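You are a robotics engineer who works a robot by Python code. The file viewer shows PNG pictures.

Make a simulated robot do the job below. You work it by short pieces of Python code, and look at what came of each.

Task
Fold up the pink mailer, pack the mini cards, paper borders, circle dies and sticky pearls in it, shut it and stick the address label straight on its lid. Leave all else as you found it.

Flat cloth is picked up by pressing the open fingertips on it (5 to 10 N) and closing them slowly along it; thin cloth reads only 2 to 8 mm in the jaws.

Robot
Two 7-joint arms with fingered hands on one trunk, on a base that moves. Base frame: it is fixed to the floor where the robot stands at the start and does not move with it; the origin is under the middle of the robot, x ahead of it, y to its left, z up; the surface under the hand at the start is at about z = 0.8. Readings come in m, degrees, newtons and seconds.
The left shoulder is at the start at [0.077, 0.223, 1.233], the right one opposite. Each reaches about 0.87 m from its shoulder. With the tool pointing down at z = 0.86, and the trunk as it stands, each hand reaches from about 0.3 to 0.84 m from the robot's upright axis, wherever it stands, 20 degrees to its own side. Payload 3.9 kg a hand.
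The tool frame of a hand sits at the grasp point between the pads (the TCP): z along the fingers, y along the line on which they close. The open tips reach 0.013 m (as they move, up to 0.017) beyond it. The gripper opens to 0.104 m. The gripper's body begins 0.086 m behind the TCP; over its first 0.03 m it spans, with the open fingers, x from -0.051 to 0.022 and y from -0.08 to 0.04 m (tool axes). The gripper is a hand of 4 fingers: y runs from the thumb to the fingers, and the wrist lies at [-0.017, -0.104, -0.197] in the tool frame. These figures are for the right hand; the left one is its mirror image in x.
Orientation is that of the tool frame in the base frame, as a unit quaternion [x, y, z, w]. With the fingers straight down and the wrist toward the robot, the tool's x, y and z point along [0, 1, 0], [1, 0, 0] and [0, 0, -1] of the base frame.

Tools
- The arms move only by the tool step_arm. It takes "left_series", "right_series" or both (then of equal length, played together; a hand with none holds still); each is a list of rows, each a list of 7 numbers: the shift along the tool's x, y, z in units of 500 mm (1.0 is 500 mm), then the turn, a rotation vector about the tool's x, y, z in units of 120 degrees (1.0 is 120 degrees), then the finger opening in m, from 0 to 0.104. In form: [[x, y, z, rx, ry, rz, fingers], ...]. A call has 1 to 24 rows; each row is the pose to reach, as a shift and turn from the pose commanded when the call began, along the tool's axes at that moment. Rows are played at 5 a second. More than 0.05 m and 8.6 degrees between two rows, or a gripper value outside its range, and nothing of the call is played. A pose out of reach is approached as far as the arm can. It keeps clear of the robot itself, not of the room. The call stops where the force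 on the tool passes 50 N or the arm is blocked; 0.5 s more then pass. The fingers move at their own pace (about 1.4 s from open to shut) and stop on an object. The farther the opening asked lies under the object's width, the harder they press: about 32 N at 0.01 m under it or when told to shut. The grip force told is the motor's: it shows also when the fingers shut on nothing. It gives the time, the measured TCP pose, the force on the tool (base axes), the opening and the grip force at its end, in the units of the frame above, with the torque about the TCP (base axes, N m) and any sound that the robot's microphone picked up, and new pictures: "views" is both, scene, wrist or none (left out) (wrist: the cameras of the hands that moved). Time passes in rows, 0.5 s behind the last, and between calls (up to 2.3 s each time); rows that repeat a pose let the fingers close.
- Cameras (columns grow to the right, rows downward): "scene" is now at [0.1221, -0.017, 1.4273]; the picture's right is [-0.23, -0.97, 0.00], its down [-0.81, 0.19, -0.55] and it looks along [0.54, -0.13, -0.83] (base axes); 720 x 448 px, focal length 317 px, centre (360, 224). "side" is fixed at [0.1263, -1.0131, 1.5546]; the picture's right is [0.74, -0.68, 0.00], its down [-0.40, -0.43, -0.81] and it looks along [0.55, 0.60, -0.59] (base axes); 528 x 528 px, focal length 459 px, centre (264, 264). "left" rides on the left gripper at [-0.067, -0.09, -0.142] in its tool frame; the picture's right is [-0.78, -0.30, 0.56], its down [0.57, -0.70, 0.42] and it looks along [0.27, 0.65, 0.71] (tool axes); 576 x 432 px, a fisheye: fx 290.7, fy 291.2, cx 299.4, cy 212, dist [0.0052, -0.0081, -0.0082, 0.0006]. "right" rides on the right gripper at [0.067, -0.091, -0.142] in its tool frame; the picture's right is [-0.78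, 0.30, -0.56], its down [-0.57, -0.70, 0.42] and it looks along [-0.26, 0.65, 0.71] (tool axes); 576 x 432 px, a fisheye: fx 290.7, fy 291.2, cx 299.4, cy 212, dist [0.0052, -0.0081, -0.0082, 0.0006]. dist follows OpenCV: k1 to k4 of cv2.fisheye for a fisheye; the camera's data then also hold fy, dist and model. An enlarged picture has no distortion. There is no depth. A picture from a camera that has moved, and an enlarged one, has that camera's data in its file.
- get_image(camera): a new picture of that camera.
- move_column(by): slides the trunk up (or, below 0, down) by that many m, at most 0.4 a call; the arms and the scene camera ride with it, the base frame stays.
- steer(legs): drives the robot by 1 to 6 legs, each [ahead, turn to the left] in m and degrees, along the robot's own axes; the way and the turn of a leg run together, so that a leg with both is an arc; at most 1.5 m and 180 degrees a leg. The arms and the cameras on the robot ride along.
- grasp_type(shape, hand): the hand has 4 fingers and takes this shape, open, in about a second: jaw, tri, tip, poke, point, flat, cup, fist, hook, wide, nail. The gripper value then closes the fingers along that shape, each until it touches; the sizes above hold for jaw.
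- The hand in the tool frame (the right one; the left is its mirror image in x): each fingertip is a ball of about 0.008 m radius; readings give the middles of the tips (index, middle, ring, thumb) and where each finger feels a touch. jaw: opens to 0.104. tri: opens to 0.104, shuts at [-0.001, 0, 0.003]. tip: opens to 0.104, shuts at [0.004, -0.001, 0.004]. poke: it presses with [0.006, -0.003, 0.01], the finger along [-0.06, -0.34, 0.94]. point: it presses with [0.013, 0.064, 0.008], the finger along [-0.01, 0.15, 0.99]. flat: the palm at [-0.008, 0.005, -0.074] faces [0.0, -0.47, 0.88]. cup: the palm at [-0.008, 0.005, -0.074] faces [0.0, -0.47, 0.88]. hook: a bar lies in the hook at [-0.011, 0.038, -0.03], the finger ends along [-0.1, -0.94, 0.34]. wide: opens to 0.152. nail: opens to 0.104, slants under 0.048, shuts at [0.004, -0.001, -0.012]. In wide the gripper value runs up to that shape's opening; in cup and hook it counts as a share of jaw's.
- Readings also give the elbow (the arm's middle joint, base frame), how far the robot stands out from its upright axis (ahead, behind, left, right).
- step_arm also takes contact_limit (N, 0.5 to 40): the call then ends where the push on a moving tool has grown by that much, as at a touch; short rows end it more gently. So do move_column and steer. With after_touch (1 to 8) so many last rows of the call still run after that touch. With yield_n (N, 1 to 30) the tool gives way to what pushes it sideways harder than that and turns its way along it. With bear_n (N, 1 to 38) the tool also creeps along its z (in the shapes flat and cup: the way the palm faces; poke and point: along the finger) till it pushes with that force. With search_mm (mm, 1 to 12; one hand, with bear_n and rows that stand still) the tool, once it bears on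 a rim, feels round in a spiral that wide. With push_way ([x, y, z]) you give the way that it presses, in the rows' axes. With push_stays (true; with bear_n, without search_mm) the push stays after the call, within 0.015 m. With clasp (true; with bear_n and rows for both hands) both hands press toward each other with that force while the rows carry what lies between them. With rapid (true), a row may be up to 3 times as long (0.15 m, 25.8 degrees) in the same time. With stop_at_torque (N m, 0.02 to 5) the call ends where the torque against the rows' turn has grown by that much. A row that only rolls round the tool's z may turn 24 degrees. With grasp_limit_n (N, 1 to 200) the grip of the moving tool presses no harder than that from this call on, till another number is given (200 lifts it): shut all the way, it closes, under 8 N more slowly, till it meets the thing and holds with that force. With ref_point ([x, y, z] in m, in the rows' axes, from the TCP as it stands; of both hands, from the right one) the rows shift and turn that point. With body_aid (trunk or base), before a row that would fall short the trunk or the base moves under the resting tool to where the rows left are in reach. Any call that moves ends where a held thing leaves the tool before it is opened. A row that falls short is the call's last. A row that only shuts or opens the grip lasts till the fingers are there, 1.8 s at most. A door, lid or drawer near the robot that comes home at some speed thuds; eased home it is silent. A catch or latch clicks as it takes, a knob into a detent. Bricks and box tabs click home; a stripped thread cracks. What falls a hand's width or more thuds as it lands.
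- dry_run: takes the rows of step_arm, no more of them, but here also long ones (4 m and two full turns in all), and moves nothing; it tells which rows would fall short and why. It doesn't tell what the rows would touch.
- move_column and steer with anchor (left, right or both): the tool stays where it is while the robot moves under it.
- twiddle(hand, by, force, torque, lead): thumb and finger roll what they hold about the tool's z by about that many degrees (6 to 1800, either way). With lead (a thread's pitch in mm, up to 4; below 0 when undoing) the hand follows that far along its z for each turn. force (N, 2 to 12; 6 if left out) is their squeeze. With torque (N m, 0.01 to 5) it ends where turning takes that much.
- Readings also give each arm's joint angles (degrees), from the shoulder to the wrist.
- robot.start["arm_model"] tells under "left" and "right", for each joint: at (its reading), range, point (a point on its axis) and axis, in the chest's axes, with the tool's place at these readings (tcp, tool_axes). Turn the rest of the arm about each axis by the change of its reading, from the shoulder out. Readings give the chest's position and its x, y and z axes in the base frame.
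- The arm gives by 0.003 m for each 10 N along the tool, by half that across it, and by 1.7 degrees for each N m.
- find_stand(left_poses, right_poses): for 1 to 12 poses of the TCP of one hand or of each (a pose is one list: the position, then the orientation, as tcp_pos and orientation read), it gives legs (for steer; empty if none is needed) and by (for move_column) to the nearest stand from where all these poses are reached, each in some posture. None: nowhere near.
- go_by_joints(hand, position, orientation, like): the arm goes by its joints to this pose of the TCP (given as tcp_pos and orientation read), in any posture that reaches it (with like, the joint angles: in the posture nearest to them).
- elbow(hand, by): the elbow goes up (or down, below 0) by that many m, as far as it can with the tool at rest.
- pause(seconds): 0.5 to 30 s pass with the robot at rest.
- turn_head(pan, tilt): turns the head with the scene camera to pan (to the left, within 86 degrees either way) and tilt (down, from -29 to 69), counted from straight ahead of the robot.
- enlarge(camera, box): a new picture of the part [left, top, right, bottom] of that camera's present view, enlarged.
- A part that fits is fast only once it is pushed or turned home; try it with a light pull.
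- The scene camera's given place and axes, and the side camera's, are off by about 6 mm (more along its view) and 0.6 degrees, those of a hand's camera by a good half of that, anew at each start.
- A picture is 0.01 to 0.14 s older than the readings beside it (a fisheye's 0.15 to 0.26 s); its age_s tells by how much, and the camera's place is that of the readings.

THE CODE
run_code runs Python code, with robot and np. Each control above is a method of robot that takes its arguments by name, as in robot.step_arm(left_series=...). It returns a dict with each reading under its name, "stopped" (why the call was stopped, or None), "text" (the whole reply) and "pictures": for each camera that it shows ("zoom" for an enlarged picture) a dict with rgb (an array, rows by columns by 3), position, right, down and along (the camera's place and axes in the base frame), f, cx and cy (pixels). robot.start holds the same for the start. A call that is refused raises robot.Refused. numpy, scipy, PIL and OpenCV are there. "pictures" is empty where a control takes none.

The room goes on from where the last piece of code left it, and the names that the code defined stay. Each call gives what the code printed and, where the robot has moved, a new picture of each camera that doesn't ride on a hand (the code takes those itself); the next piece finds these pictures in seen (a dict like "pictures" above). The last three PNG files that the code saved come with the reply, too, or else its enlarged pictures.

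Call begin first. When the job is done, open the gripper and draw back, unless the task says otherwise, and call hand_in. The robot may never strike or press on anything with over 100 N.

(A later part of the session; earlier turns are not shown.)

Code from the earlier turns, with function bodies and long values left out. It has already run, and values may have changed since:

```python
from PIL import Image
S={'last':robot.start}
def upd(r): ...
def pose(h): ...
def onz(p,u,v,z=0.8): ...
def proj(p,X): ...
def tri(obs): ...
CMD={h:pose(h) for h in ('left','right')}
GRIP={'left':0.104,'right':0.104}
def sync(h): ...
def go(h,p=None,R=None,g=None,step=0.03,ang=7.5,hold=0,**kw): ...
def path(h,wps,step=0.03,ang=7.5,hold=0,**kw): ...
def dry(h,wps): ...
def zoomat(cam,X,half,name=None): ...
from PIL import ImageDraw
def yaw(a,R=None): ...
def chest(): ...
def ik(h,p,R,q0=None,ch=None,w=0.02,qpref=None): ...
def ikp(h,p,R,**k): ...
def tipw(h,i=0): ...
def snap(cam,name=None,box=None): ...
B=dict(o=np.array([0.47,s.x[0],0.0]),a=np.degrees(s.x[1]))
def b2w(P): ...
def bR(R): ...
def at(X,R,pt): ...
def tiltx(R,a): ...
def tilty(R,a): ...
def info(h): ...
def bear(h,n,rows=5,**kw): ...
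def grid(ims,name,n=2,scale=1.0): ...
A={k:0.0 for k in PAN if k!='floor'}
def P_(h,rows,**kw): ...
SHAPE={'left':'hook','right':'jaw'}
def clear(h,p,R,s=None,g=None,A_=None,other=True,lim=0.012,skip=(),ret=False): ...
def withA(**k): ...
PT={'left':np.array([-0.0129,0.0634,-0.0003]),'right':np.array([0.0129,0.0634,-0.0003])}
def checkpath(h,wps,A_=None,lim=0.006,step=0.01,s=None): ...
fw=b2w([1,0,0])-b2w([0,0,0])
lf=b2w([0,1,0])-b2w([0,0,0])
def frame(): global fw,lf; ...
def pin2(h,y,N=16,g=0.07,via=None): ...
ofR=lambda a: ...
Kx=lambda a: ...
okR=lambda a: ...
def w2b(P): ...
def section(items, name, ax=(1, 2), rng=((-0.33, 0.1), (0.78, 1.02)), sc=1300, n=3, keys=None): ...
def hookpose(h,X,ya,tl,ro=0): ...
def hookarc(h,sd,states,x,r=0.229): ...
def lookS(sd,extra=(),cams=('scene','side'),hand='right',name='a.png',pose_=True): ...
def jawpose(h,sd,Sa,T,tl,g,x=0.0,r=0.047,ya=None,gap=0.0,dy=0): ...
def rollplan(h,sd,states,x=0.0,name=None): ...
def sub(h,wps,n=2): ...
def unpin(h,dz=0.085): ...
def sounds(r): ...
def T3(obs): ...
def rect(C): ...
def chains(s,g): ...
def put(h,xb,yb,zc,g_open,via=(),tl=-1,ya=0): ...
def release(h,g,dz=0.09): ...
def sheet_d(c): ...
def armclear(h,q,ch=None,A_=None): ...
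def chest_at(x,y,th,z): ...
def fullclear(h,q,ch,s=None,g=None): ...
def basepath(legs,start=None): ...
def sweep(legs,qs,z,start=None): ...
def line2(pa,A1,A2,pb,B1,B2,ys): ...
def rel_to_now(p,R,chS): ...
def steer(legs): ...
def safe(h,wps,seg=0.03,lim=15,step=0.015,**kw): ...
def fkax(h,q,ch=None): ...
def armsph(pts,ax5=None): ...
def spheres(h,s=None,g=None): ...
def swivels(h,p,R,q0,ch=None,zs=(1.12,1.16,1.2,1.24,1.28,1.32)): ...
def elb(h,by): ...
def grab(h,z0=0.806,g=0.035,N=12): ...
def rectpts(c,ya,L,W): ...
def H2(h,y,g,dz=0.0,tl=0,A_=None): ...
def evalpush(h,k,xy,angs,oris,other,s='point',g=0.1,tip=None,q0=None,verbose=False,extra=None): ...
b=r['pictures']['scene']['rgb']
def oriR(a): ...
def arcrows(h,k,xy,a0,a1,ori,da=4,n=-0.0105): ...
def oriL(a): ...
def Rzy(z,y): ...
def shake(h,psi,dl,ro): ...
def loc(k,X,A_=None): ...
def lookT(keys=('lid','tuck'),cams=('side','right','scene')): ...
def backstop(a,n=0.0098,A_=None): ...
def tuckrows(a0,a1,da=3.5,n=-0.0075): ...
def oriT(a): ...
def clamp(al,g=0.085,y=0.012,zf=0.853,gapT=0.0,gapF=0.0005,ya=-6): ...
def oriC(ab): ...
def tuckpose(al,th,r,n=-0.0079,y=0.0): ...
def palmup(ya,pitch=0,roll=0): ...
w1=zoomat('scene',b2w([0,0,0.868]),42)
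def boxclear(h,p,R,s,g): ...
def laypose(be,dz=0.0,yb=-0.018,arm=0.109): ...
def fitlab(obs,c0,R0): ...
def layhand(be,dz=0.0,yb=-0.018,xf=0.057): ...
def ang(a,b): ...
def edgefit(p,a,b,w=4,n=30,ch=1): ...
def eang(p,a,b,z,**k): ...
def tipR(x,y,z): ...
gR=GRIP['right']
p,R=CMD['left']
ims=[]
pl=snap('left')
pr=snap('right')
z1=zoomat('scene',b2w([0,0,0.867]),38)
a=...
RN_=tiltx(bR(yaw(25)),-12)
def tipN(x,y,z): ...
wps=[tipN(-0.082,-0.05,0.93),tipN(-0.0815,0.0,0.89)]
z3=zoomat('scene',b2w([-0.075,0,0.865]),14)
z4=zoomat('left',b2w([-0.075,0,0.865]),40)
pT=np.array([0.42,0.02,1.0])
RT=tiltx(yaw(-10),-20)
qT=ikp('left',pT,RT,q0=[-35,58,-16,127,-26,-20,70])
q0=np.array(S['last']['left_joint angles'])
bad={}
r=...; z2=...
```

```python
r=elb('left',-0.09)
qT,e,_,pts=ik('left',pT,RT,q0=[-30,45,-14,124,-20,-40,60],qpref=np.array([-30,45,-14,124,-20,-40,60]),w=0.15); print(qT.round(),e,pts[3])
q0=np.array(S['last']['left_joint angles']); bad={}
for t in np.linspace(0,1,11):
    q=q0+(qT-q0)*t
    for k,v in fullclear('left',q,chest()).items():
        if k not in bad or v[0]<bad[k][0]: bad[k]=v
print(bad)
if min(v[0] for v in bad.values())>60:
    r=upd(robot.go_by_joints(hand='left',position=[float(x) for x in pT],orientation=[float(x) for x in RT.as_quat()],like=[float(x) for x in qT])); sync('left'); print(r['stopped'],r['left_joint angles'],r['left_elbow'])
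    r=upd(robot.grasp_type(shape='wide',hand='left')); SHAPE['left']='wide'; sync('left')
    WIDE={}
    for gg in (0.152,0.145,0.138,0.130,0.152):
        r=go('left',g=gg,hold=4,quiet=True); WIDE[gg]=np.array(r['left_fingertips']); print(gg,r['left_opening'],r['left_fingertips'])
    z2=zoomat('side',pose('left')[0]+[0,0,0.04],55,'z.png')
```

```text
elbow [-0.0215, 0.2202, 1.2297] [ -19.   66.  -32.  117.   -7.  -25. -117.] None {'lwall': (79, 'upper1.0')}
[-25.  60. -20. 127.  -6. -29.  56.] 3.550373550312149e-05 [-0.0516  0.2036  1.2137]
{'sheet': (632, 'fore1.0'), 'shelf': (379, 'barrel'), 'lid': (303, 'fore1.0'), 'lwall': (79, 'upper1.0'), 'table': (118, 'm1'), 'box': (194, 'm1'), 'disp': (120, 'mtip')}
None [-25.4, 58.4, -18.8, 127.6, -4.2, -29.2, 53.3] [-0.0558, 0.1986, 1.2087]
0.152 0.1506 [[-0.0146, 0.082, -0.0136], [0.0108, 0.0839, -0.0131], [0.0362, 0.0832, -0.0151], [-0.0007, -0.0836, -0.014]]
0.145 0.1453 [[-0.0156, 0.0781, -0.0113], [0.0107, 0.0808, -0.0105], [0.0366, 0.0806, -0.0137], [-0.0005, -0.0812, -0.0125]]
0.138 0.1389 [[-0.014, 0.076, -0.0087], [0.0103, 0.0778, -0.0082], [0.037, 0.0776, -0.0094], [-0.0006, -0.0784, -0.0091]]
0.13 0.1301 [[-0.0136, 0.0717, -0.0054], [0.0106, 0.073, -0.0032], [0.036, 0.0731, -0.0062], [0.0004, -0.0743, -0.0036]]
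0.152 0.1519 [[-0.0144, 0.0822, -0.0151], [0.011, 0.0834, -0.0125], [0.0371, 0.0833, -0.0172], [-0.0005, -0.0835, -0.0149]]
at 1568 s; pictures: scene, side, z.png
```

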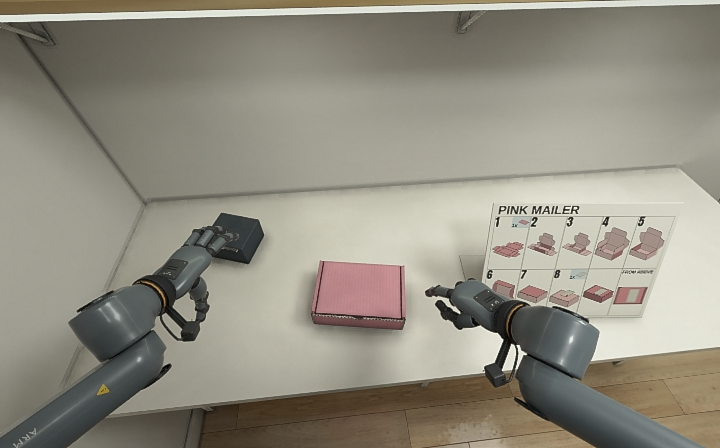

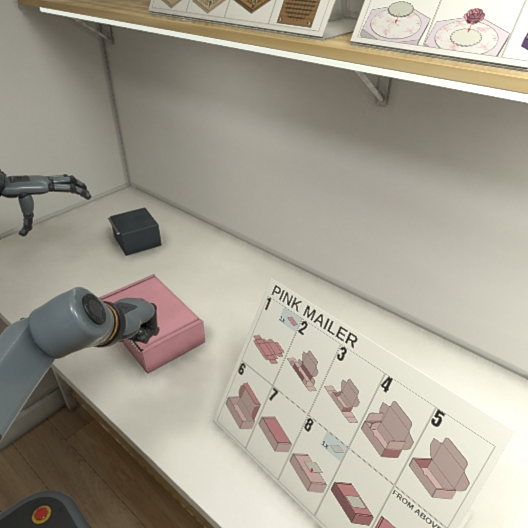

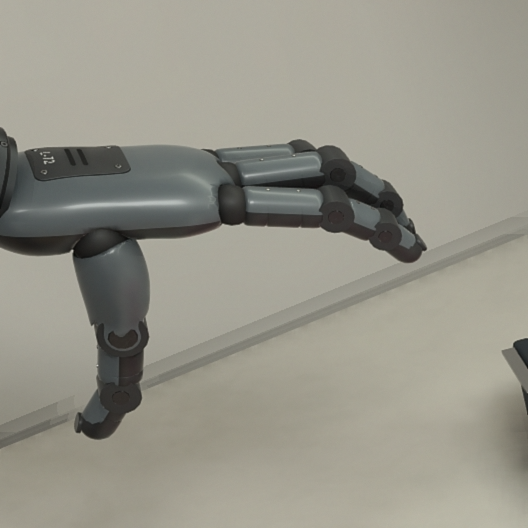

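```python
r=upd(robot.grasp_type(shape='jaw',hand='left')); SHAPE['left']='jaw'; sync('left')
def lidpose(zt=0.867,show=True):
    p=zoomat('scene',b2w([0,0,zt]),40)
    Cn=[b2w([x,y,zt]) for x,y in ((0.0703,0.0976),(0.0703,-0.0976),(-0.0703,-0.0972),(-0.0703,0.0972))]
    L=[]
    for i in range(4):
        a,b=edgefit(p,proj(p,Cn[i]),proj(p,Cn[(i+1)%4]),w=5,ch=0); L.append((w2b(onz(p,*a,zt)),w2b(onz(p,*b,zt))))
    print([np.round(np.r_[a[:2],b[:2]],4).tolist() for a,b in L])
    return p,L
p,L=lidpose()
im=Image.fromarray(p['rgb']); d=ImageDraw.Draw(im)
for y in (0.1007,0.1085,-0.1007,-0.1085): d.line([tuple(proj(p,b2w([-0.06,y,0.867]))),tuple(proj(p,b2w([0.06,y,0.867])))],fill=(0,255,0))
for x in (0.0703,-0.0703): d.line([tuple(proj(p,b2w([x,-0.09,0.867]))),tuple(proj(p,b2w([x,0.09,0.867])))],fill=(0,255,0))
im.save('a.png')
```

```text
[[0.0719, 0.0977, 0.0712, -0.0977], [0.0704, -0.0979, -0.0702, -0.0974], [-0.0706, -0.0972, -0.0699, 0.0972], [-0.0702, 0.0982, 0.0704, 0.0979]]
at 1569 s; pictures: scene, side, a.png
```

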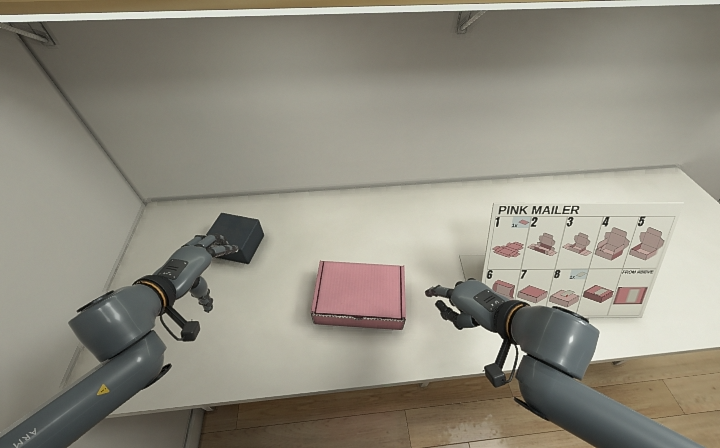

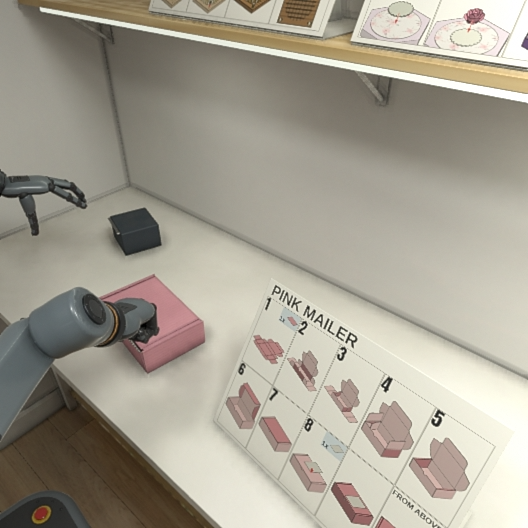

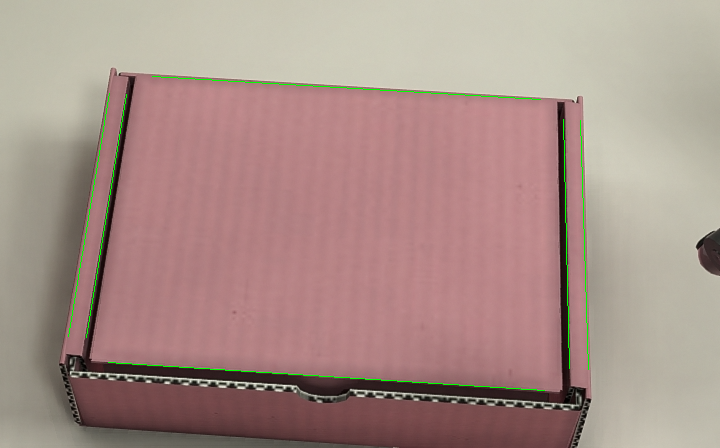

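```python
gT=0.06
cT,rT,nT=spheres('left','jaw',gT); TT=cT[nT.index('ttip')]; print(TT)
A.update(K=91,lid=89,tuck=86,F=86,dz=-3.8)
def thumbpose(phi,ya=-25,tl=-15,rad=0.0705+0.0705+0.0078,dzz=-0.003):
    f=np.radians(phi); H=np.array([0.0705,0,0.8655]); d=np.array([-np.cos(f),0,np.sin(f)]); n=np.array([np.sin(f),0,np.cos(f)])
    R=tiltx(bR(yaw(ya)),tl+phi*0.3); return (at(b2w(H+d*rad+n*(dzz+0.0015)),R,TT),R,gT)
for ori in [(45,-12,0),(35,-12,-10),(50,-20,0),(30,-10,-15)]:
    Rp=tilty(tiltx(bR(yaw(ori[0])),ori[1]),ori[2]); pp_=at(b2w([-0.015,-0.1058,0.8745]),Rp,PT['right'])
    out=[]
    for phi in (0,15,30,45):
        A_=withA(lid=89-phi,tuck=86 if phi<30 else 76); wl=thumbpose(phi); GRIP['left']=gT
        c=clear('right',pp_,Rp,A_=A_,other=(wl[0],wl[1]),lim=0.04); out.append({k:v for k,v in c.items() if k in('lid','dR','tuck','hand','sheet')})
    q,e,_,pts=ik('right',pp_,Rp); print(ori,Rp.apply([0,0,1]).round(2),out,armclear('right',q,chest())['sheet'])
q=S['last']['left_joint angles']
for phi in (0,15,30,45):
    A_=withA(lid=89-phi,tuck=86 if phi<30 else 76); wl=thumbpose(phi); q=ikp('left',wl[0],wl[1],q0=q); print(phi,clear('left',wl[0],wl[1],'jaw',gT,A_=A_,other=False,lim=0.02))
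    c=wl[0]+wl[1].apply(cT); print('   fingers n',[loc('lid',c[nT.index(k)],A_)[2].round(4) for k in('itip','mtip','rtip')])
```

```text
[-0.     -0.038   0.0017]
(45, -12, 0) [ 0.15  0.14 -0.98] [{'lid': (2.9, 'itip'), 'dR': (3.2, 'itip')}, {'lid': (0.1, 'i2'), 'tuck': (32.5, 'ttip'), 'dR': (-0.9, 'i2')}, {'lid': (10.8, 'i1'), 'tuck': (29.2, 'i0'), 'dR': (0.8, 'i2')}, {'lid': (30.5, 'i1'), 'tuck': (34.8, 'i0'), 'dR': (3.3, 'i2')}] (133, 'plate')
(35, -12, -10) [ 0.27 -0.04 -0.96] [{'lid': (3.0, 'itip'), 'tuck': (32.9, 'ttip'), 'dR': (3.3, 'itip')}, {'lid': (-2.7, 'i2'), 'tuck': (21.8, 'ttip'), 'dR': (-3.4, 'i2')}, {'lid': (6.5, 'i1'), 'tuck': (15.5, 'i0'), 'dR': (-1.7, 'i2')}, {'lid': (31.3, 'i1'), 'tuck': (19.6, 'i0'), 'dR': (0.9, 'i2')}] (194, 'fore1.0')
(50, -20, 0) [ 0.23  0.25 -0.94] [{'lid': (2.9, 'itip'), 'dR': (3.3, 'itip')}, {'lid': (1.8, 'i2'), 'tuck': (37.4, 'ttip'), 'dR': (-0.9, 'itip')}, {'lid': (14.6, 'i1'), 'tuck': (34.6, 'i0'), 'dR': (1.5, 'itip')}, {'lid': (35.5, 'i1'), 'dR': (3.7, 'itip')}] (111, 'plate')
(30, -10, -15) [ 0.27 -0.15 -0.95] [{'lid': (3.0, 'itip'), 'tuck': (29.2, 'ttip'), 'dR': (3.3, 'itip')}, {'lid': (-4.5, 'i2'), 'tuck': (15.8, 't2'), 'dR': (-5.1, 'i2')}, {'lid': (2.2, 'i0'), 'tuck': (6.9, 'i0'), 'dR': (-3.5, 'i2')}, {'lid': (30.5, 'i1'), 'tuck': (9.1, 'i0'), 'dR': (-0.9, 'i2')}] (220, 'fore1.0')
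left q [  4.  24. -57.  99. -21. -39.  49.] err 0.000 0.0 margin 45 elbow [0.063 0.056 1.085] wrist [ 0.296 -0.194  1.038]
0 {'F': (0.7, 'ttip'), 'lid': (0.5, 'ttip'), 'tuck': (-0.9, 'ttip')}
   fingers n [np.float64(-0.0174), np.float64(-0.0168), np.float64(-0.0211)]
left q [ 11.  28. -60. 106. -10. -50.  48.] err 0.000 0.0 margin 38 elbow [0.1   0.072 1.098] wrist [ 0.313 -0.201  1.085]
15 {'lid': (0.9, 'ttip'), 'tuck': (-0.5, 'ttip')}
   fingers n [np.float64(-0.0275), np.float64(-0.0295), np.float64(-0.0358)]
left q [ 19.  29. -60. 109.   1. -59.  46.] err 0.000 0.0 margin 35 elbow [0.141 0.075 1.113] wrist [ 0.341 -0.209  1.129]
30 {'lid': (1.2, 'ttip'), 'tuck': (-0.5, 'ttip')}
   fingers n [np.float64(-0.0367), np.float64(-0.0411), np.float64(-0.0492)]
left q [ 31.  32. -62. 109.  14. -65.  48.] err 0.000 0.0 margin 35 elbow [0.194 0.079 1.145] wrist [ 0.377 -0.217  1.166]
45 {'lid': (1.5, 'ttip'), 'tuck': (-0.3, 'ttip')}
   fingers n [np.float64(-0.0448), np.float64(-0.0513), np.float64(-0.0606)]
at 1569 s; pictures: none, as the robot has not moved
```

```python
GRIP['left']=S['last']['left_opening']
Rp=tilty(tiltx(bR(yaw(45)),-14),6); print(Rp.apply([0,0,1]).round(2))
def pinp(z,x=-0.015,y=-0.1056): return (at(b2w([x,y,z]),Rp,np.array([0.0125,0.0645,-0.0003])),Rp,gR)
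r=path('right',[pinp(0.91,y=-0.12),pinp(0.885)],step=0.015,ang=5,hold=2,quiet=True); print(w2b(tipw('right',0)).round(4),armclear('right',r['right_joint angles'],chest())['sheet'])
r=path('right',[pinp(0.868)],step=0.001,contact_limit=3,quiet=True); info('right'); print(w2b(tipw('right',0)).round(4))
pw=[float(x) for x in CMD['right'][1].inv().apply([0,0,-1])]
r=bear('right',8,rows=6,push_way=pw,quiet=True); print(r['right_mean force'],w2b(tipw('right',0)).round(4))
r=bear('right',15,rows=8,push_way=pw,push_stays=True,quiet=True); print(r['right_mean force'],w2b(tipw('right',0)).round(4),r['right_fingertips'][0],sounds(r)); sync('right')
w0=thumbpose(0,rad=0.141+0.0105)
wps=[(np.array([0.40,-0.12,0.97]),w0[1],gT),(w0[0]+[0,0,0.06]+lf*0.03,w0[1],gT),(w0[0]+[0,0,0.02],w0[1],gT)]
print(checkpath('left',wps,lim=0.03))
r=path('left',wps,step=0.02,ang=5,hold=2); print(w2b(tipw('left',3)).round(4),r['left_joint angles'])
z3=zoomat('left',b2w([-0.05,-0.05,0.868]),110); z4=zoomat('right',b2w([-0.07,0,0.87]),60)
grid([z3['rgb'],z4['rgb']],'c.png')
```

```text
[ 0.11  0.24 -0.96]
[-0.0165 -0.1052  0.8835] (118, 'plate')
right tcp [ 0.4098 -0.421   0.8574] F [0.1, 0.5, 2.3] mean None open 0.096 touch [[0.0132, 0.0625, 0.006], None, None, None]
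   tips w [[0.4461, -0.3703, 0.874], [0.4066, -0.4463, 0.9082], [0.4166, -0.4635, 0.9108], [0.4157, -0.394, 0.8919]] q [5.8, 60.9, -56.3, 107.3, 29.1, -9.0, 20.1]
[-0.0169 -0.1039  0.874 ]
[-0.05, -0.54, 5.52] [-0.0151 -0.1036  0.8723]
[-0.65, -1.08, 12.3] [-0.0151 -0.1017  0.8736] [0.0135, 0.0658, -0.0015] {'heard': 'click, click'}
{'F': (13.9, 'ttip'), 'lid': (13.1, 'ttip'), 'tuck': (13.4, 'ttip')}
t 1584.3 stopped: None
  left p [0.4194, -0.2801, 0.8953] q [0.849, 0.511, 0.068, 0.113] F [-0.3, 0.2, 0.0] open 0.0622 grip 0.0
[-0.0822  0.0004  0.8823] [3.2, 24.7, -56.6, 103.0, -19.6, -41.2, 47.4]
at 1584 s; pictures: scene, side, c.png
```

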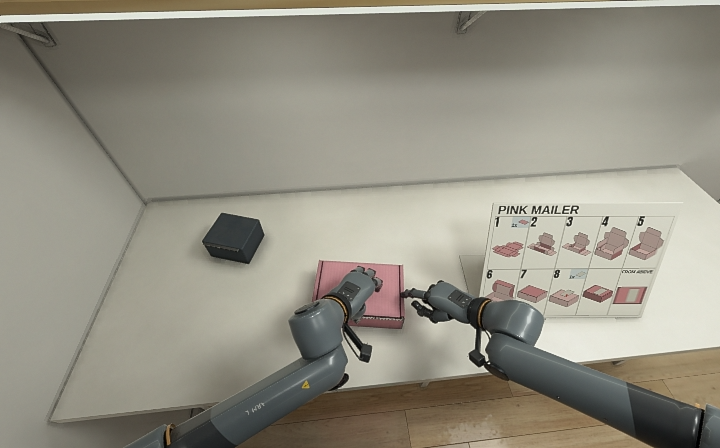

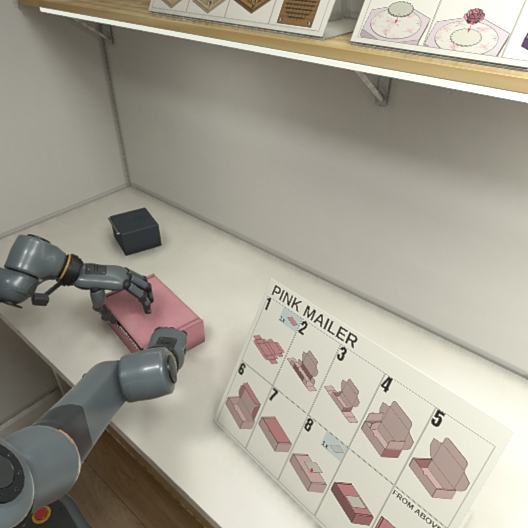

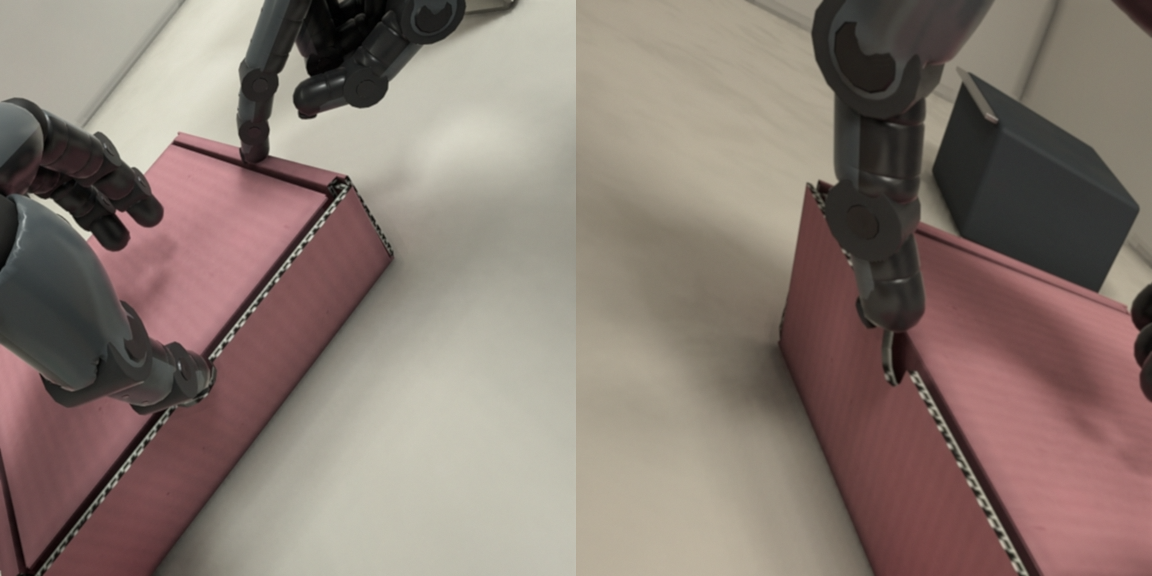

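```python
X=tipw('right',0); print(w2b(X).round(4))
z3=zoomat('left',X,26); z4=zoomat('scene',X-np.array([0.02,0,0.01]),22)
grid([z3['rgb'],z4['rgb']],'c.png')
a,b=edgefit(z4,proj(z4,b2w([0.06,-0.0976,0.867])),proj(z4,b2w([0.005,-0.0976,0.867])),w=14,ch=0); print(w2b(onz(z4,*a,0.867)).round(4),w2b(onz(z4,*b,0.867)).round(4))
```

```text
[-0.016  -0.104   0.8738]
code262:7: RuntimeWarning: invalid value encountered in scalar divide
  gd=np.abs(np.gradient(prof)); gd=np.maximum(gd-0.5*gd.max(),0); pts.append((f,(gd*s).sum()/gd.sum()))
Traceback (most recent call last):
  File "code275", line 4, in <module>
    a,b=edgefit(z4,proj(z4,b2w([0.06,-0.0976,0.867])),proj(z4,b2w([0.005,-0.0976,0.867])),w=14,ch=0); print(w2b(onz(z4,*a,0.867)).round(4),w2b(onz(z4,*b,0.867)).round(4))
        ~~~~~~~^^^^^^^^^^^^^^^^^^^^^^^^^^^^^^^^^^^^^^^^^^^^^^^^^^^^^^^^^^^^^^^^^^^^^^^^^^^^^^^^^^^^^
  File "code262", line 8, in edgefit
    pts=np.array(pts); co=least_squares(lambda x:x[0]+x[1]*pts[:,0]-pts[:,1],[0,0],loss='soft_l1',f_scale=0.2).x
                          ~~~~~~~~~~~~~^^^^^^^^^^^^^^^^^^^^^^^^^^^^^^^^^^^^^^^^^^^^^^^^^^^^^^^^^^^^^^^^^^^^^^^
ValueError: Residuals are not finite in the initial point.
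at 1584 s; pictures: c.png
```

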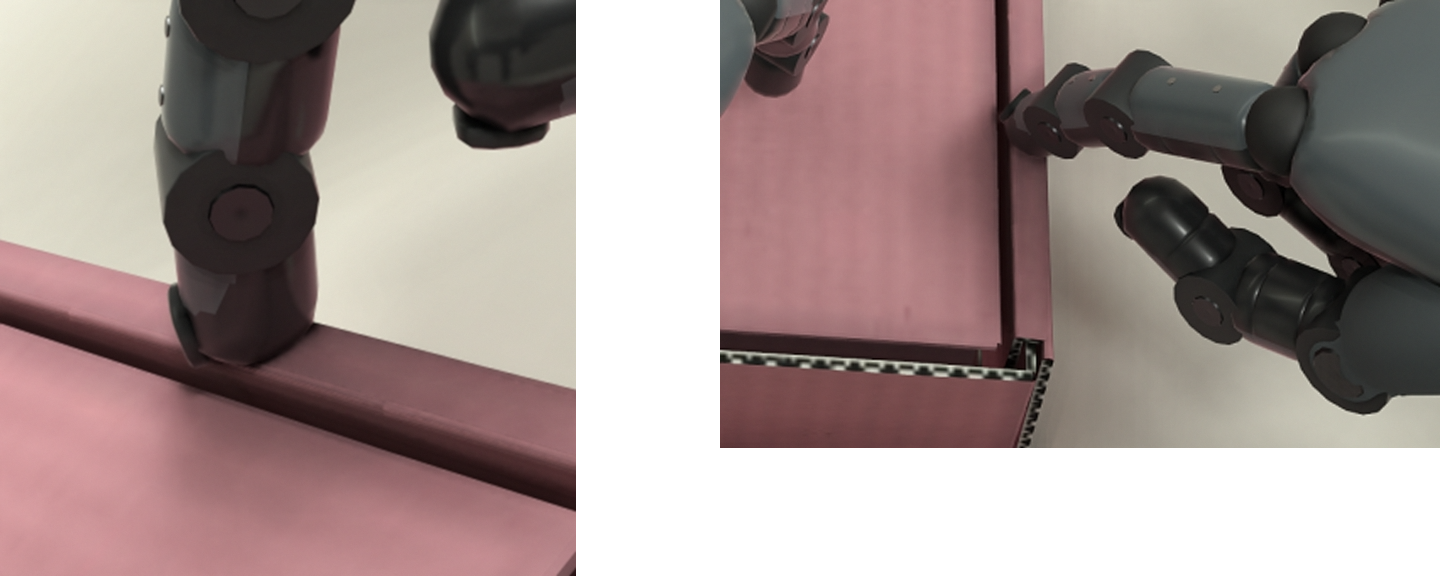

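```python
w0=thumbpose(0,rad=0.141+0.0095,dzz=-0.003)
r=path('left',[w0],step=0.002,contact_limit=2.5,hold=2,quiet=True); print(r['stopped'],w2b(tipw('left',3)).round(4)); info('left')
def pwL(v): return [float(x) for x in CMD['left'][1].inv().apply(v)]
r=bear('left',3.5,rows=10,push_way=pwL(fw),quiet=True); print(r['left_mean force'],w2b(tipw('left',3)).round(4),r['left_touch'])
p,R=CMD['left']
rows=[(p+[0,0,0.0012*i],R,gT) for i in range(1,11)]
r=P_('left',rows+rows[-1:]*2,bear_n=3.5,push_way=pwL(fw),quiet=True); print(r['stopped'],r['left_mean force'],w2b(tipw('left',3)).round(4),r['left_touch'],r['right_mean force'],sounds(r))
z3=zoomat('left',b2w([-0.05,-0.07,0.868]),70); z4=zoomat('right',b2w([-0.07,0,0.87]),60)
grid([z3['rgb'],z4['rgb']],'c.png')
```

```text
None [-0.0833  0.0001  0.8618]
left tcp [ 0.4183 -0.2804  0.8748] F [-0.4, -0.4, 0.5] mean [0.3, -0.19, 0.12] open 0.0626 touch [None, None, None, [-0.0017, -0.0328, 0.0094]]
   tips w [[0.4466, -0.3074, 0.8807], [0.457, -0.2891, 0.8808], [0.4673, -0.2684, 0.8846], [0.3852, -0.263, 0.8618]] q [2.5, 23.2, -56.3, 98.8, -21.7, -38.0, 48.4]
[-1.38, 0.66, 1.14] [-0.0776  0.0008  0.8622] [None, None, None, [-0.0029, -0.0366, 0.0093]]
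Traceback (most recent call last):
  File "code276", line 7, in <module>
    r=P_('left',rows+rows[-1:]*2,bear_n=3.5,push_way=pwL(fw),quiet=True); print(r['stopped'],r['left_mean force'],w2b(tipw('left',3)).round(4),r['left_touch'],r['right_mean force'],sounds(r))
                                                                                                                                               ~^^^^^^^^^^^^^^
KeyError: 'left_touch'
at 1592 s; pictures: scene, side
```

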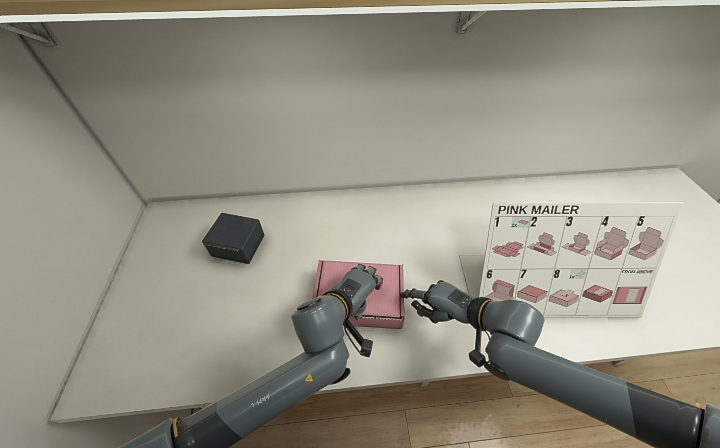

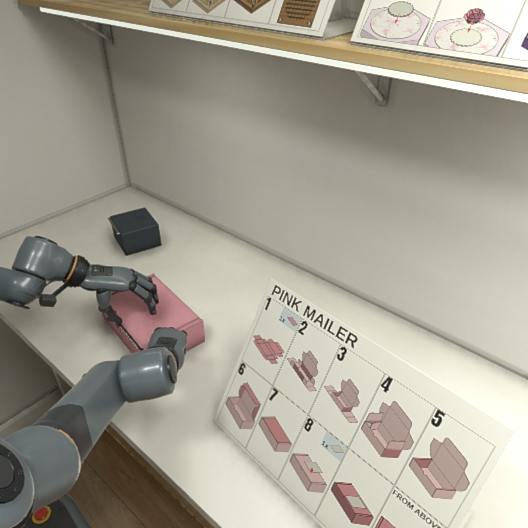

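```python
info('left'); info('right'); print(w2b(tipw('left',3)).round(4),w2b(tipw('right',0)).round(4),sounds(S['last']))
z3=zoomat('left',b2w([-0.05,-0.07,0.868]),70); z4=zoomat('right',b2w([-0.07,0,0.87]),60)
grid([z3['rgb'],z4['rgb']],'c.png')
p=zoomat('scene',b2w([0,0,0.867]),40)
im=Image.fromarray(p['rgb']); d=ImageDraw.Draw(im)
for y in (0.1007,0.1085,-0.1007,-0.1085): d.line([tuple(proj(p,b2w([-0.06,y,0.867]))),tuple(proj(p,b2w([0.06,y,0.867])))],fill=(0,255,0))
for x in (0.0703,-0.0703): d.line([tuple(proj(p,b2w([x,-0.09,0.867]))),tuple(proj(p,b2w([x,0.09,0.867])))],fill=(0,255,0))
im.save('a.png')
```

```text
left tcp [ 0.4295 -0.2811  0.8875] F [0.9, 0.1, 0.2] mean [-0.13, -0.19, -0.01] open 0.0608 touch None
   tips w [[0.4578, -0.3081, 0.8934], [0.4682, -0.2898, 0.8935], [0.4785, -0.2691, 0.8973], [0.3964, -0.2637, 0.8745]] q [4.4, 23.4, -56.1, 100.0, -18.8, -39.9, 47.0]
right tcp [ 0.4111 -0.4205  0.8542] F [-0.2, -0.4, 16.1] mean [0.56, -0.32, 15.65] open 0.0 touch [[0.0138, 0.0622, 0.0048], None, None, None]
   tips w [[0.4468, -0.3706, 0.8741], [0.4065, -0.4473, 0.9041], [0.4165, -0.4646, 0.9065], [0.4161, -0.3945, 0.8897]] q [5.4, 59.7, -56.3, 105.2, 29.0, -5.6, 19.2]
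[-0.0721 -0.0001  0.8745] [-0.0161 -0.1042  0.8741] {}
at 1592 s; pictures: c.png, a.png
```

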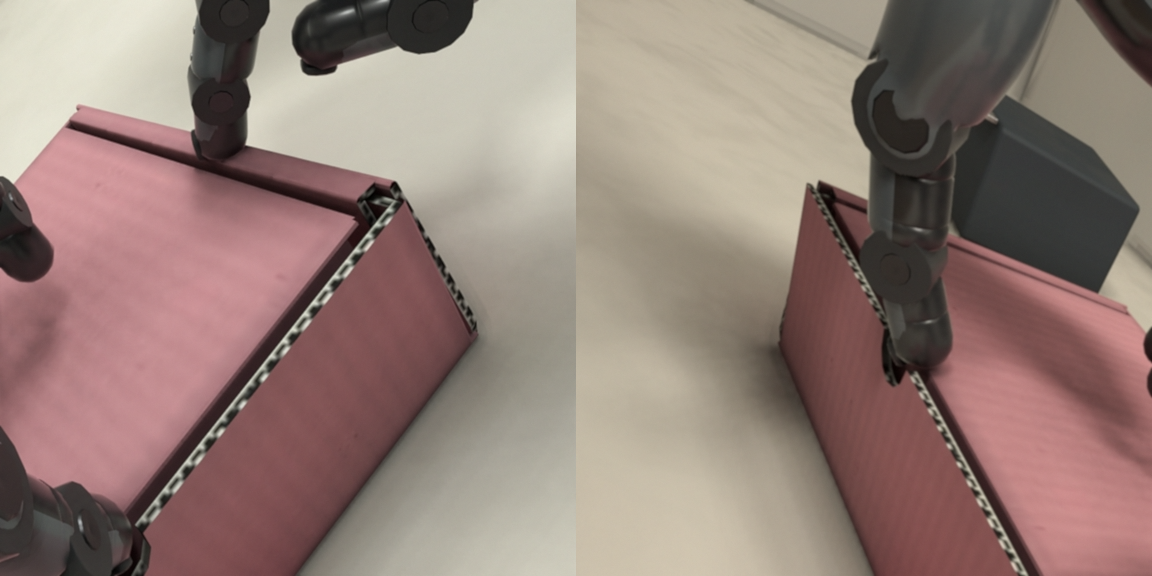

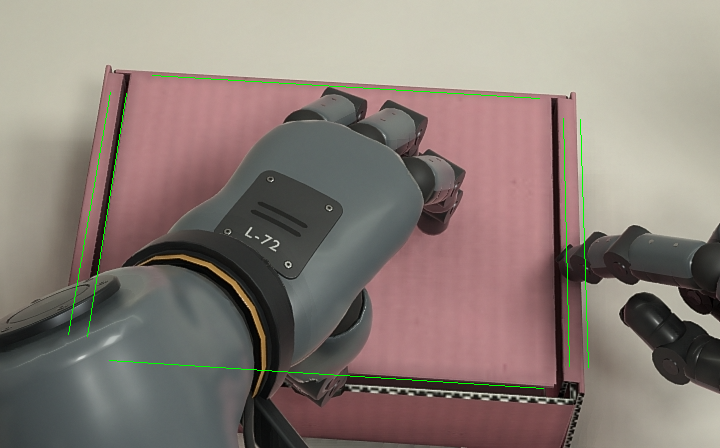

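```python
B['o']=B['o']+fw*0.001+lf*0.0015
r=bear('right',22,rows=10,push_way=[float(x) for x in CMD['right'][1].inv().apply([0,0,-1])],push_stays=True,quiet=True); print(r['right_mean force'],w2b(tipw('right',0)).round(4),sounds(r)); sync('right')
sync('left'); p,R=CMD['left']; tip=w2b(tipw('left',3))
def thumbto(x,y,z):
    p,R=CMD['left']; return (p+b2w([x,y,z])-tipw('left',3)+(pose('left')[0]-p)*0,R,gT)
r=path('left',[thumbto(-0.083,0,0.877)],step=0.004,hold=2,quiet=True)
r=path('left',[thumbto(-0.082,0,0.8625)],step=0.002,hold=3,quiet=True); print(w2b(tipw('left',3)).round(4),r.get('left_touch'))
for i in range(4):
    p,R=CMD['left']
    r=go('left',p+fw*0.002,step=0.001,hold=3,quiet=True); F=np.array(r['left_mean force']); print(w2b(tipw('left',3)).round(4),F,r.get('left_touch'))
    if -F@fw>3.5: break
z3=zoomat('left',b2w([-0.05,-0.07,0.868]),70); z4=zoomat('right',b2w([-0.07,0,0.87]),35)
grid([z3['rgb'],z4['rgb']],'c.png')
```

```text
[-1.23, -1.5, 20.24] [-0.016  -0.105   0.8733] {}
[-0.0821 -0.0004  0.8645] None
[-0.0805  0.0006  0.8638] [ 0.22  0.2  -0.38] None
[-0.0792  0.0003  0.8636] [-0.25  0.17 -0.09] [None, None, None, [-0.0013, -0.0355, 0.0088]]
[-0.0775  0.0005  0.8655] [-2.23 -0.01  0.5 ] [None, None, None, [0.003, -0.0409, 0.0099]]
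[-0.0771  0.0005  0.8654] [-5.02  0.66  1.34] [None, None, None, [0.0034, -0.0415, 0.0102]]
at 1603 s; pictures: scene, side, c.png
```

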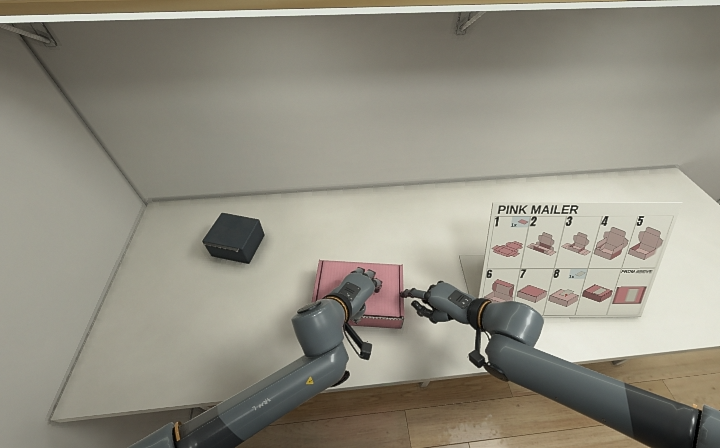

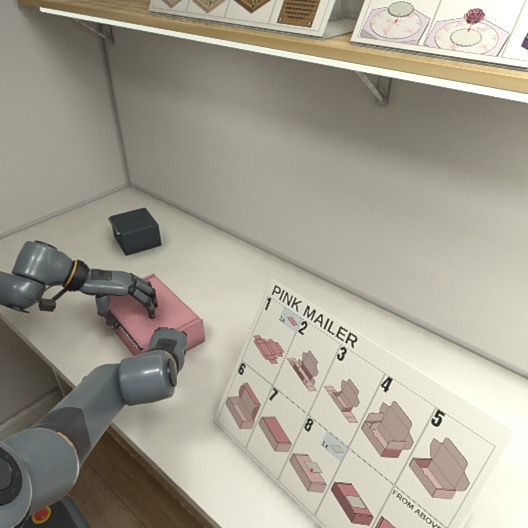

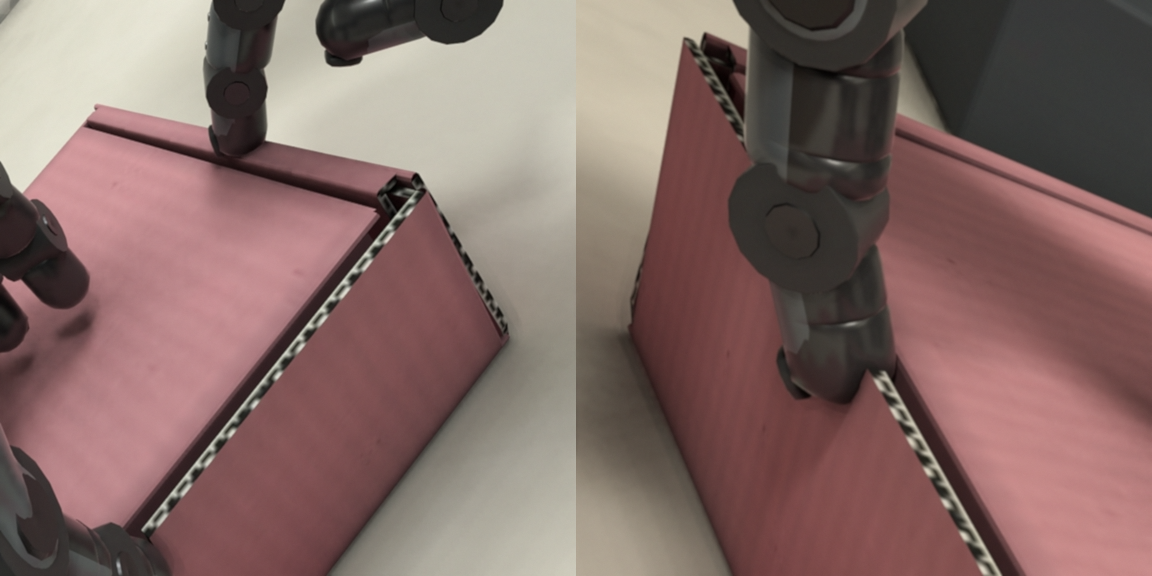

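```python
p,R=CMD['left']
r=path('left',[(p-fw*0.008,R,gT),(p-fw*0.01+[0,0,0.03],R,gT)],step=0.004,quiet=True); sync('left')
gT=0.104
cT,rT,nT=spheres('left','jaw',gT); TT=cT[nT.index('ttip')]; print(TT,chains('jaw',gT)['t'])
RT_=tiltx(bR(yaw(-14)),-8)
def thumbat(x,y,z,R=None): R=RT_ if R is None else R; return (at(b2w([x,y,z]),R,TT),R,gT)
w=thumbat(-0.078,0,0.862); print(clear('left',w[0],w[1],'jaw',gT,lim=0.05))
r=path('left',[thumbat(-0.085,0,0.895)],step=0.005,ang=3,hold=5,quiet=True)
r=path('left',[thumbat(-0.082,0,0.872)],step=0.004,hold=2,quiet=True); print(w2b(tipw('left',3)).round(4),r['left_fingertips'])
r=path('left',[thumbat(-0.0815,0,0.857)],step=0.001,contact_limit=2,quiet=True); print(r['stopped'],w2b(tipw('left',3)).round(4),w2b(pose('left')[0]+pose('left')[1].apply(TT)).round(4),r.get('left_touch'))
z3=zoomat('left',b2w([-0.075,0,0.865]),30); z4=zoomat('right',b2w([-0.07,0,0.87]),35)
grid([z3['rgb'],z4['rgb']],'c.png')
```

```text
[-0.    -0.06   0.001] [[ 0.    -0.029 -0.098]
 [ 0.003 -0.043 -0.051]
 [ 0.001 -0.055 -0.018]
 [ 0.    -0.06   0.001]]
{'F': (-1.2, 'ttip'), 'K': (21.0, 'rtip'), 'lid': (-0.0, 't2'), 'tuck': (-1.3, 'ttip'), 'dR': (49.9, 'itip')}
[-0.0811 -0.      0.8715] [[-0.0121, 0.055, 0.0041], [0.0113, 0.0601, 0.0039], [0.0348, 0.0594, 0.0001], [0.0, -0.0596, 0.0015]]
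stopped in row 14 (left hand): the force on the tool changed by as much as was asked; the commanded pose now lies on the row's line, as far along as the tool got [-0.0807 -0.0008  0.8627] [-0.0811 -0.0007  0.8631] [None, [0.0103, 0.0625, 0.0124], None, None]
at 1614 s; pictures: scene, side, c.png
```

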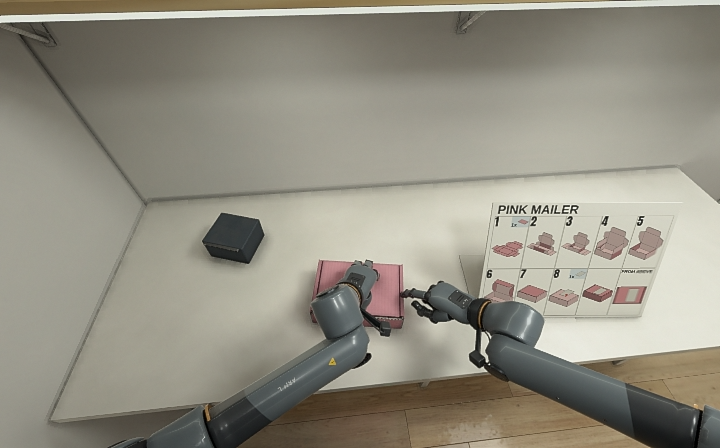

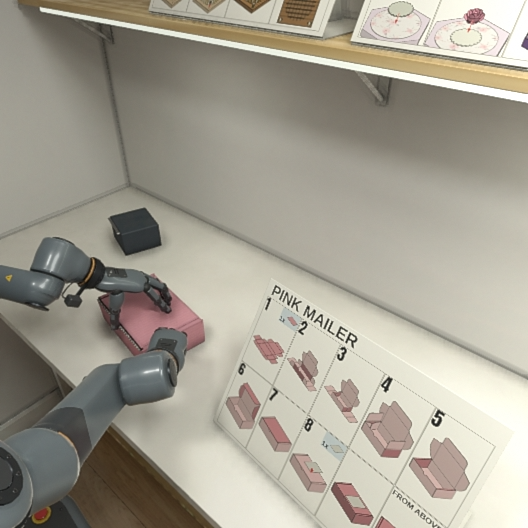

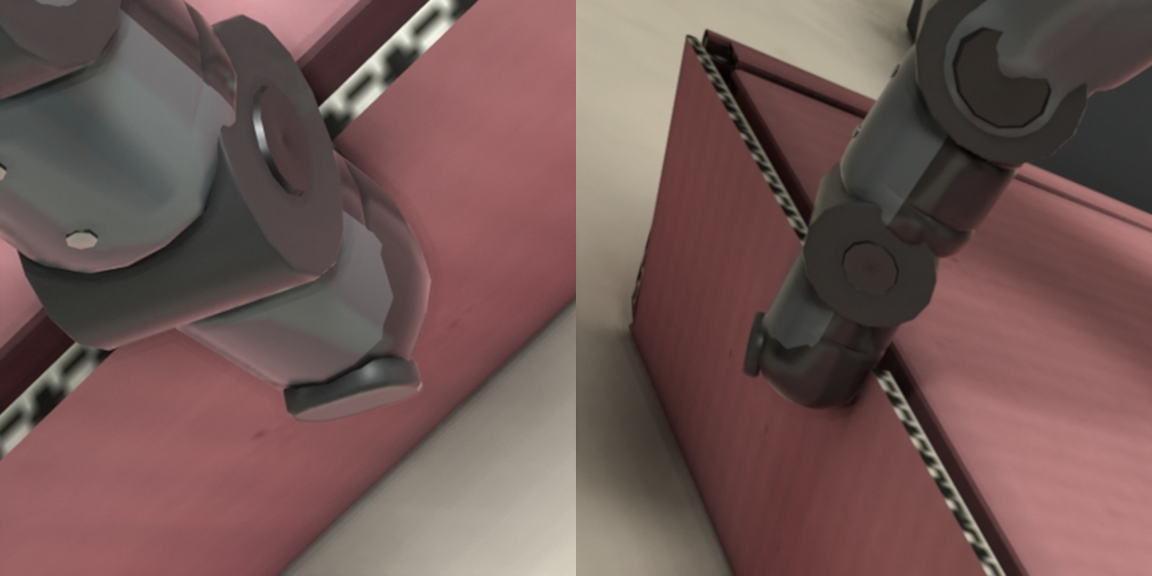

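```python
RT_=tiltx(bR(yaw(-14)),-23)
r=path('left',[thumbat(-0.083,0,0.885,CMD['left'][1]),thumbat(-0.083,0,0.88)],step=0.006,ang=3,hold=1,quiet=True)
print(clear('left',*thumbat(-0.078,0,0.862)[:2],'jaw',gT,lim=0.05))
r=path('left',[thumbat(-0.081,0,0.872)],step=0.004,hold=2,quiet=True)
r=path('left',[thumbat(-0.081,0,0.857)],step=0.001,contact_limit=2,quiet=True)
def tt(): return w2b(pose('left')[0]+pose('left')[1].apply(TT)).round(4)
print(r['stopped'],w2b(tipw('left',3)).round(4),tt(),r.get('left_touch'))
for i in range(6):
    p,R=CMD['left']
    r=go('left',p+fw*0.0015,step=0.001,hold=3,quiet=True); F=np.array(r['left_mean force']); print(w2b(tipw('left',3)).round(4),tt(),F,r.get('left_touch'))
    if -F@fw>5: break
z4=zoomat('right',b2w([-0.07,0,0.87]),35)
p,R=CMD['left']
for k in (0.004,0.008):
    r=go('left',p+[0,0,k]+fw*0.0003,step=0.002,hold=2,quiet=True); print(w2b(tipw('left',3)).round(4),tt(),r['left_mean force'],r.get('left_touch'),r['right_mean force'])
z5=zoomat('right',b2w([-0.07,0,0.87]),35)
grid([z4['rgb'],z5['rgb']],'c.png')
```

```text
{'F': (-1.2, 'ttip'), 'K': (47.8, 'mtip'), 'lid': (0.7, 'ttip'), 'tuck': (-1.3, 'ttip')}
stopped in row 15 (left hand): the force on the tool changed by as much as was asked; the commanded pose now lies on the row's line, as far along as the tool got [-0.0826  0.0003  0.8572] [-0.0846  0.0014  0.8567] [None, None, None, [-0.0005, -0.053, 0.0047]]
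[-0.0829  0.0002  0.8594] [-0.0825  0.0001  0.858 ] [-3.74  0.96  0.07] [None, None, None, [0.0007, -0.0528, 0.0054]]
[-0.0808  0.0003  0.8591] [-0.0804  0.0002  0.8577] [-4.29  0.91  0.74] [None, None, None, [0.0013, -0.0526, 0.0053]]
[-0.0792 -0.0002  0.8562] [-0.0802  0.0012  0.856 ] [-4.94  0.8   1.39] [None, None, None, [0.0013, -0.0533, 0.0033]]
[-0.0775 -0.0006  0.858 ] [-0.0785  0.0008  0.8578] [-6.82  1.3   1.47] [None, None, None, [0.0015, -0.0543, 0.0036]]
[-0.0779 -0.0005  0.8604] [-0.0781 -0.0002  0.8603] [-4.59, 1.21, 1.64] [None, None, None, [-0.0006, -0.0561, 0.0069]] [0.21, -3.19, 21.38]
[-0.0743 -0.      0.8637] [-0.0768  0.0003  0.8629] [-3.27, 1.56, -0.96] [None, None, None, [0.0011, -0.0517, 0.0025]] [0.3, -2.48, 21.7]
at 1633 s; pictures: scene, side, c.png
```

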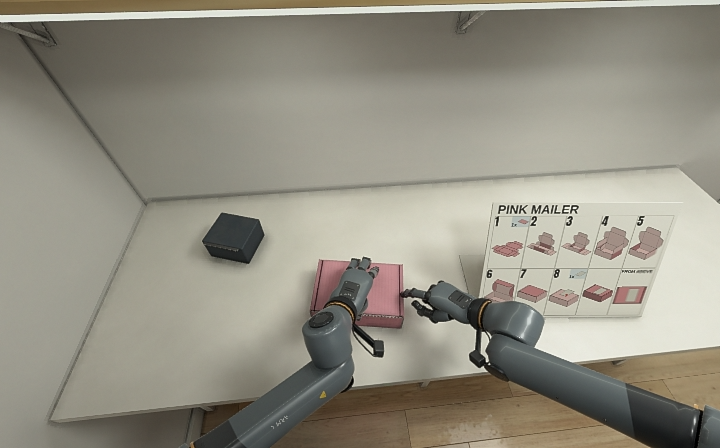

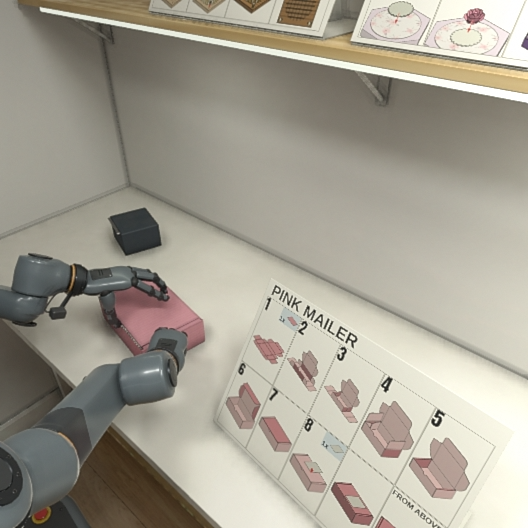

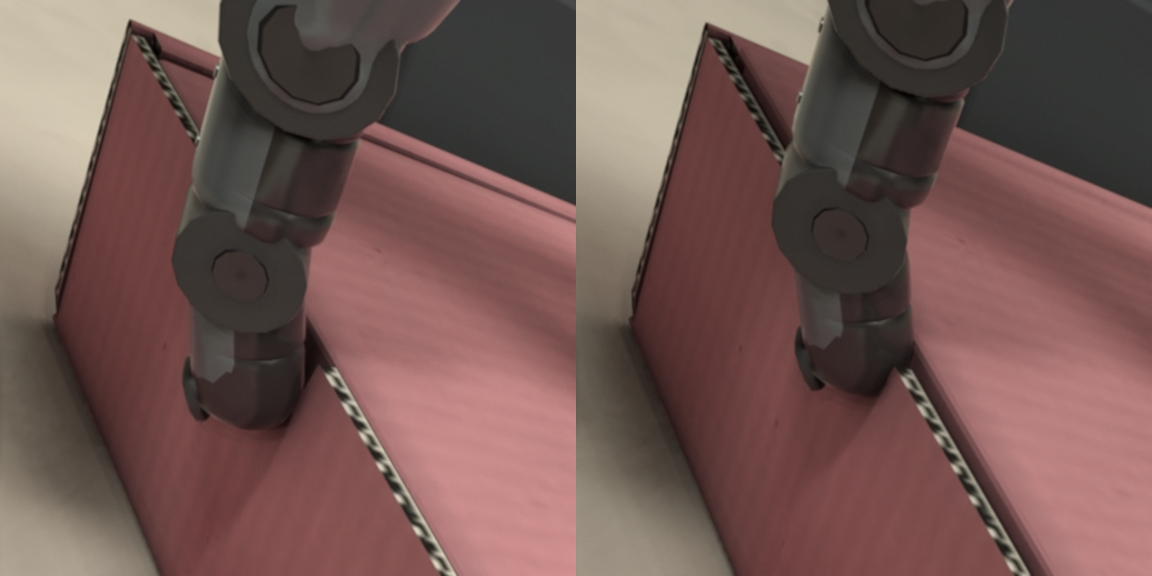

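```python
p,R=CMD['left']
rows=[(p+[0,0,0.002*i]+fw*(0.0006+0.141*(1-np.cos(np.arcsin(0.002*i/0.141)))),R,gT) for i in range(1,11)]
r=P_('left',rows+rows[-1:]*2,quiet=True); print(r['stopped'],w2b(tipw('left',3)).round(4),r['left_mean force'],r.get('left_touch'),r['right_mean force'],sounds(r))
z3=zoomat('left',b2w([-0.04,-0.07,0.868]),90); z4=zoomat('right',b2w([-0.07,0,0.88]),70)
grid([z3['rgb'],z4['rgb']],'c.png')
```

```text
None [-0.0717 -0.0009  0.8852] [-2.36, 0.41, 0.1] [None, None, None, [0.0005, -0.0517, 0.0041]] [-0.59, -4.11, 21.26] {}
at 1639 s; pictures: scene, side, c.png
```

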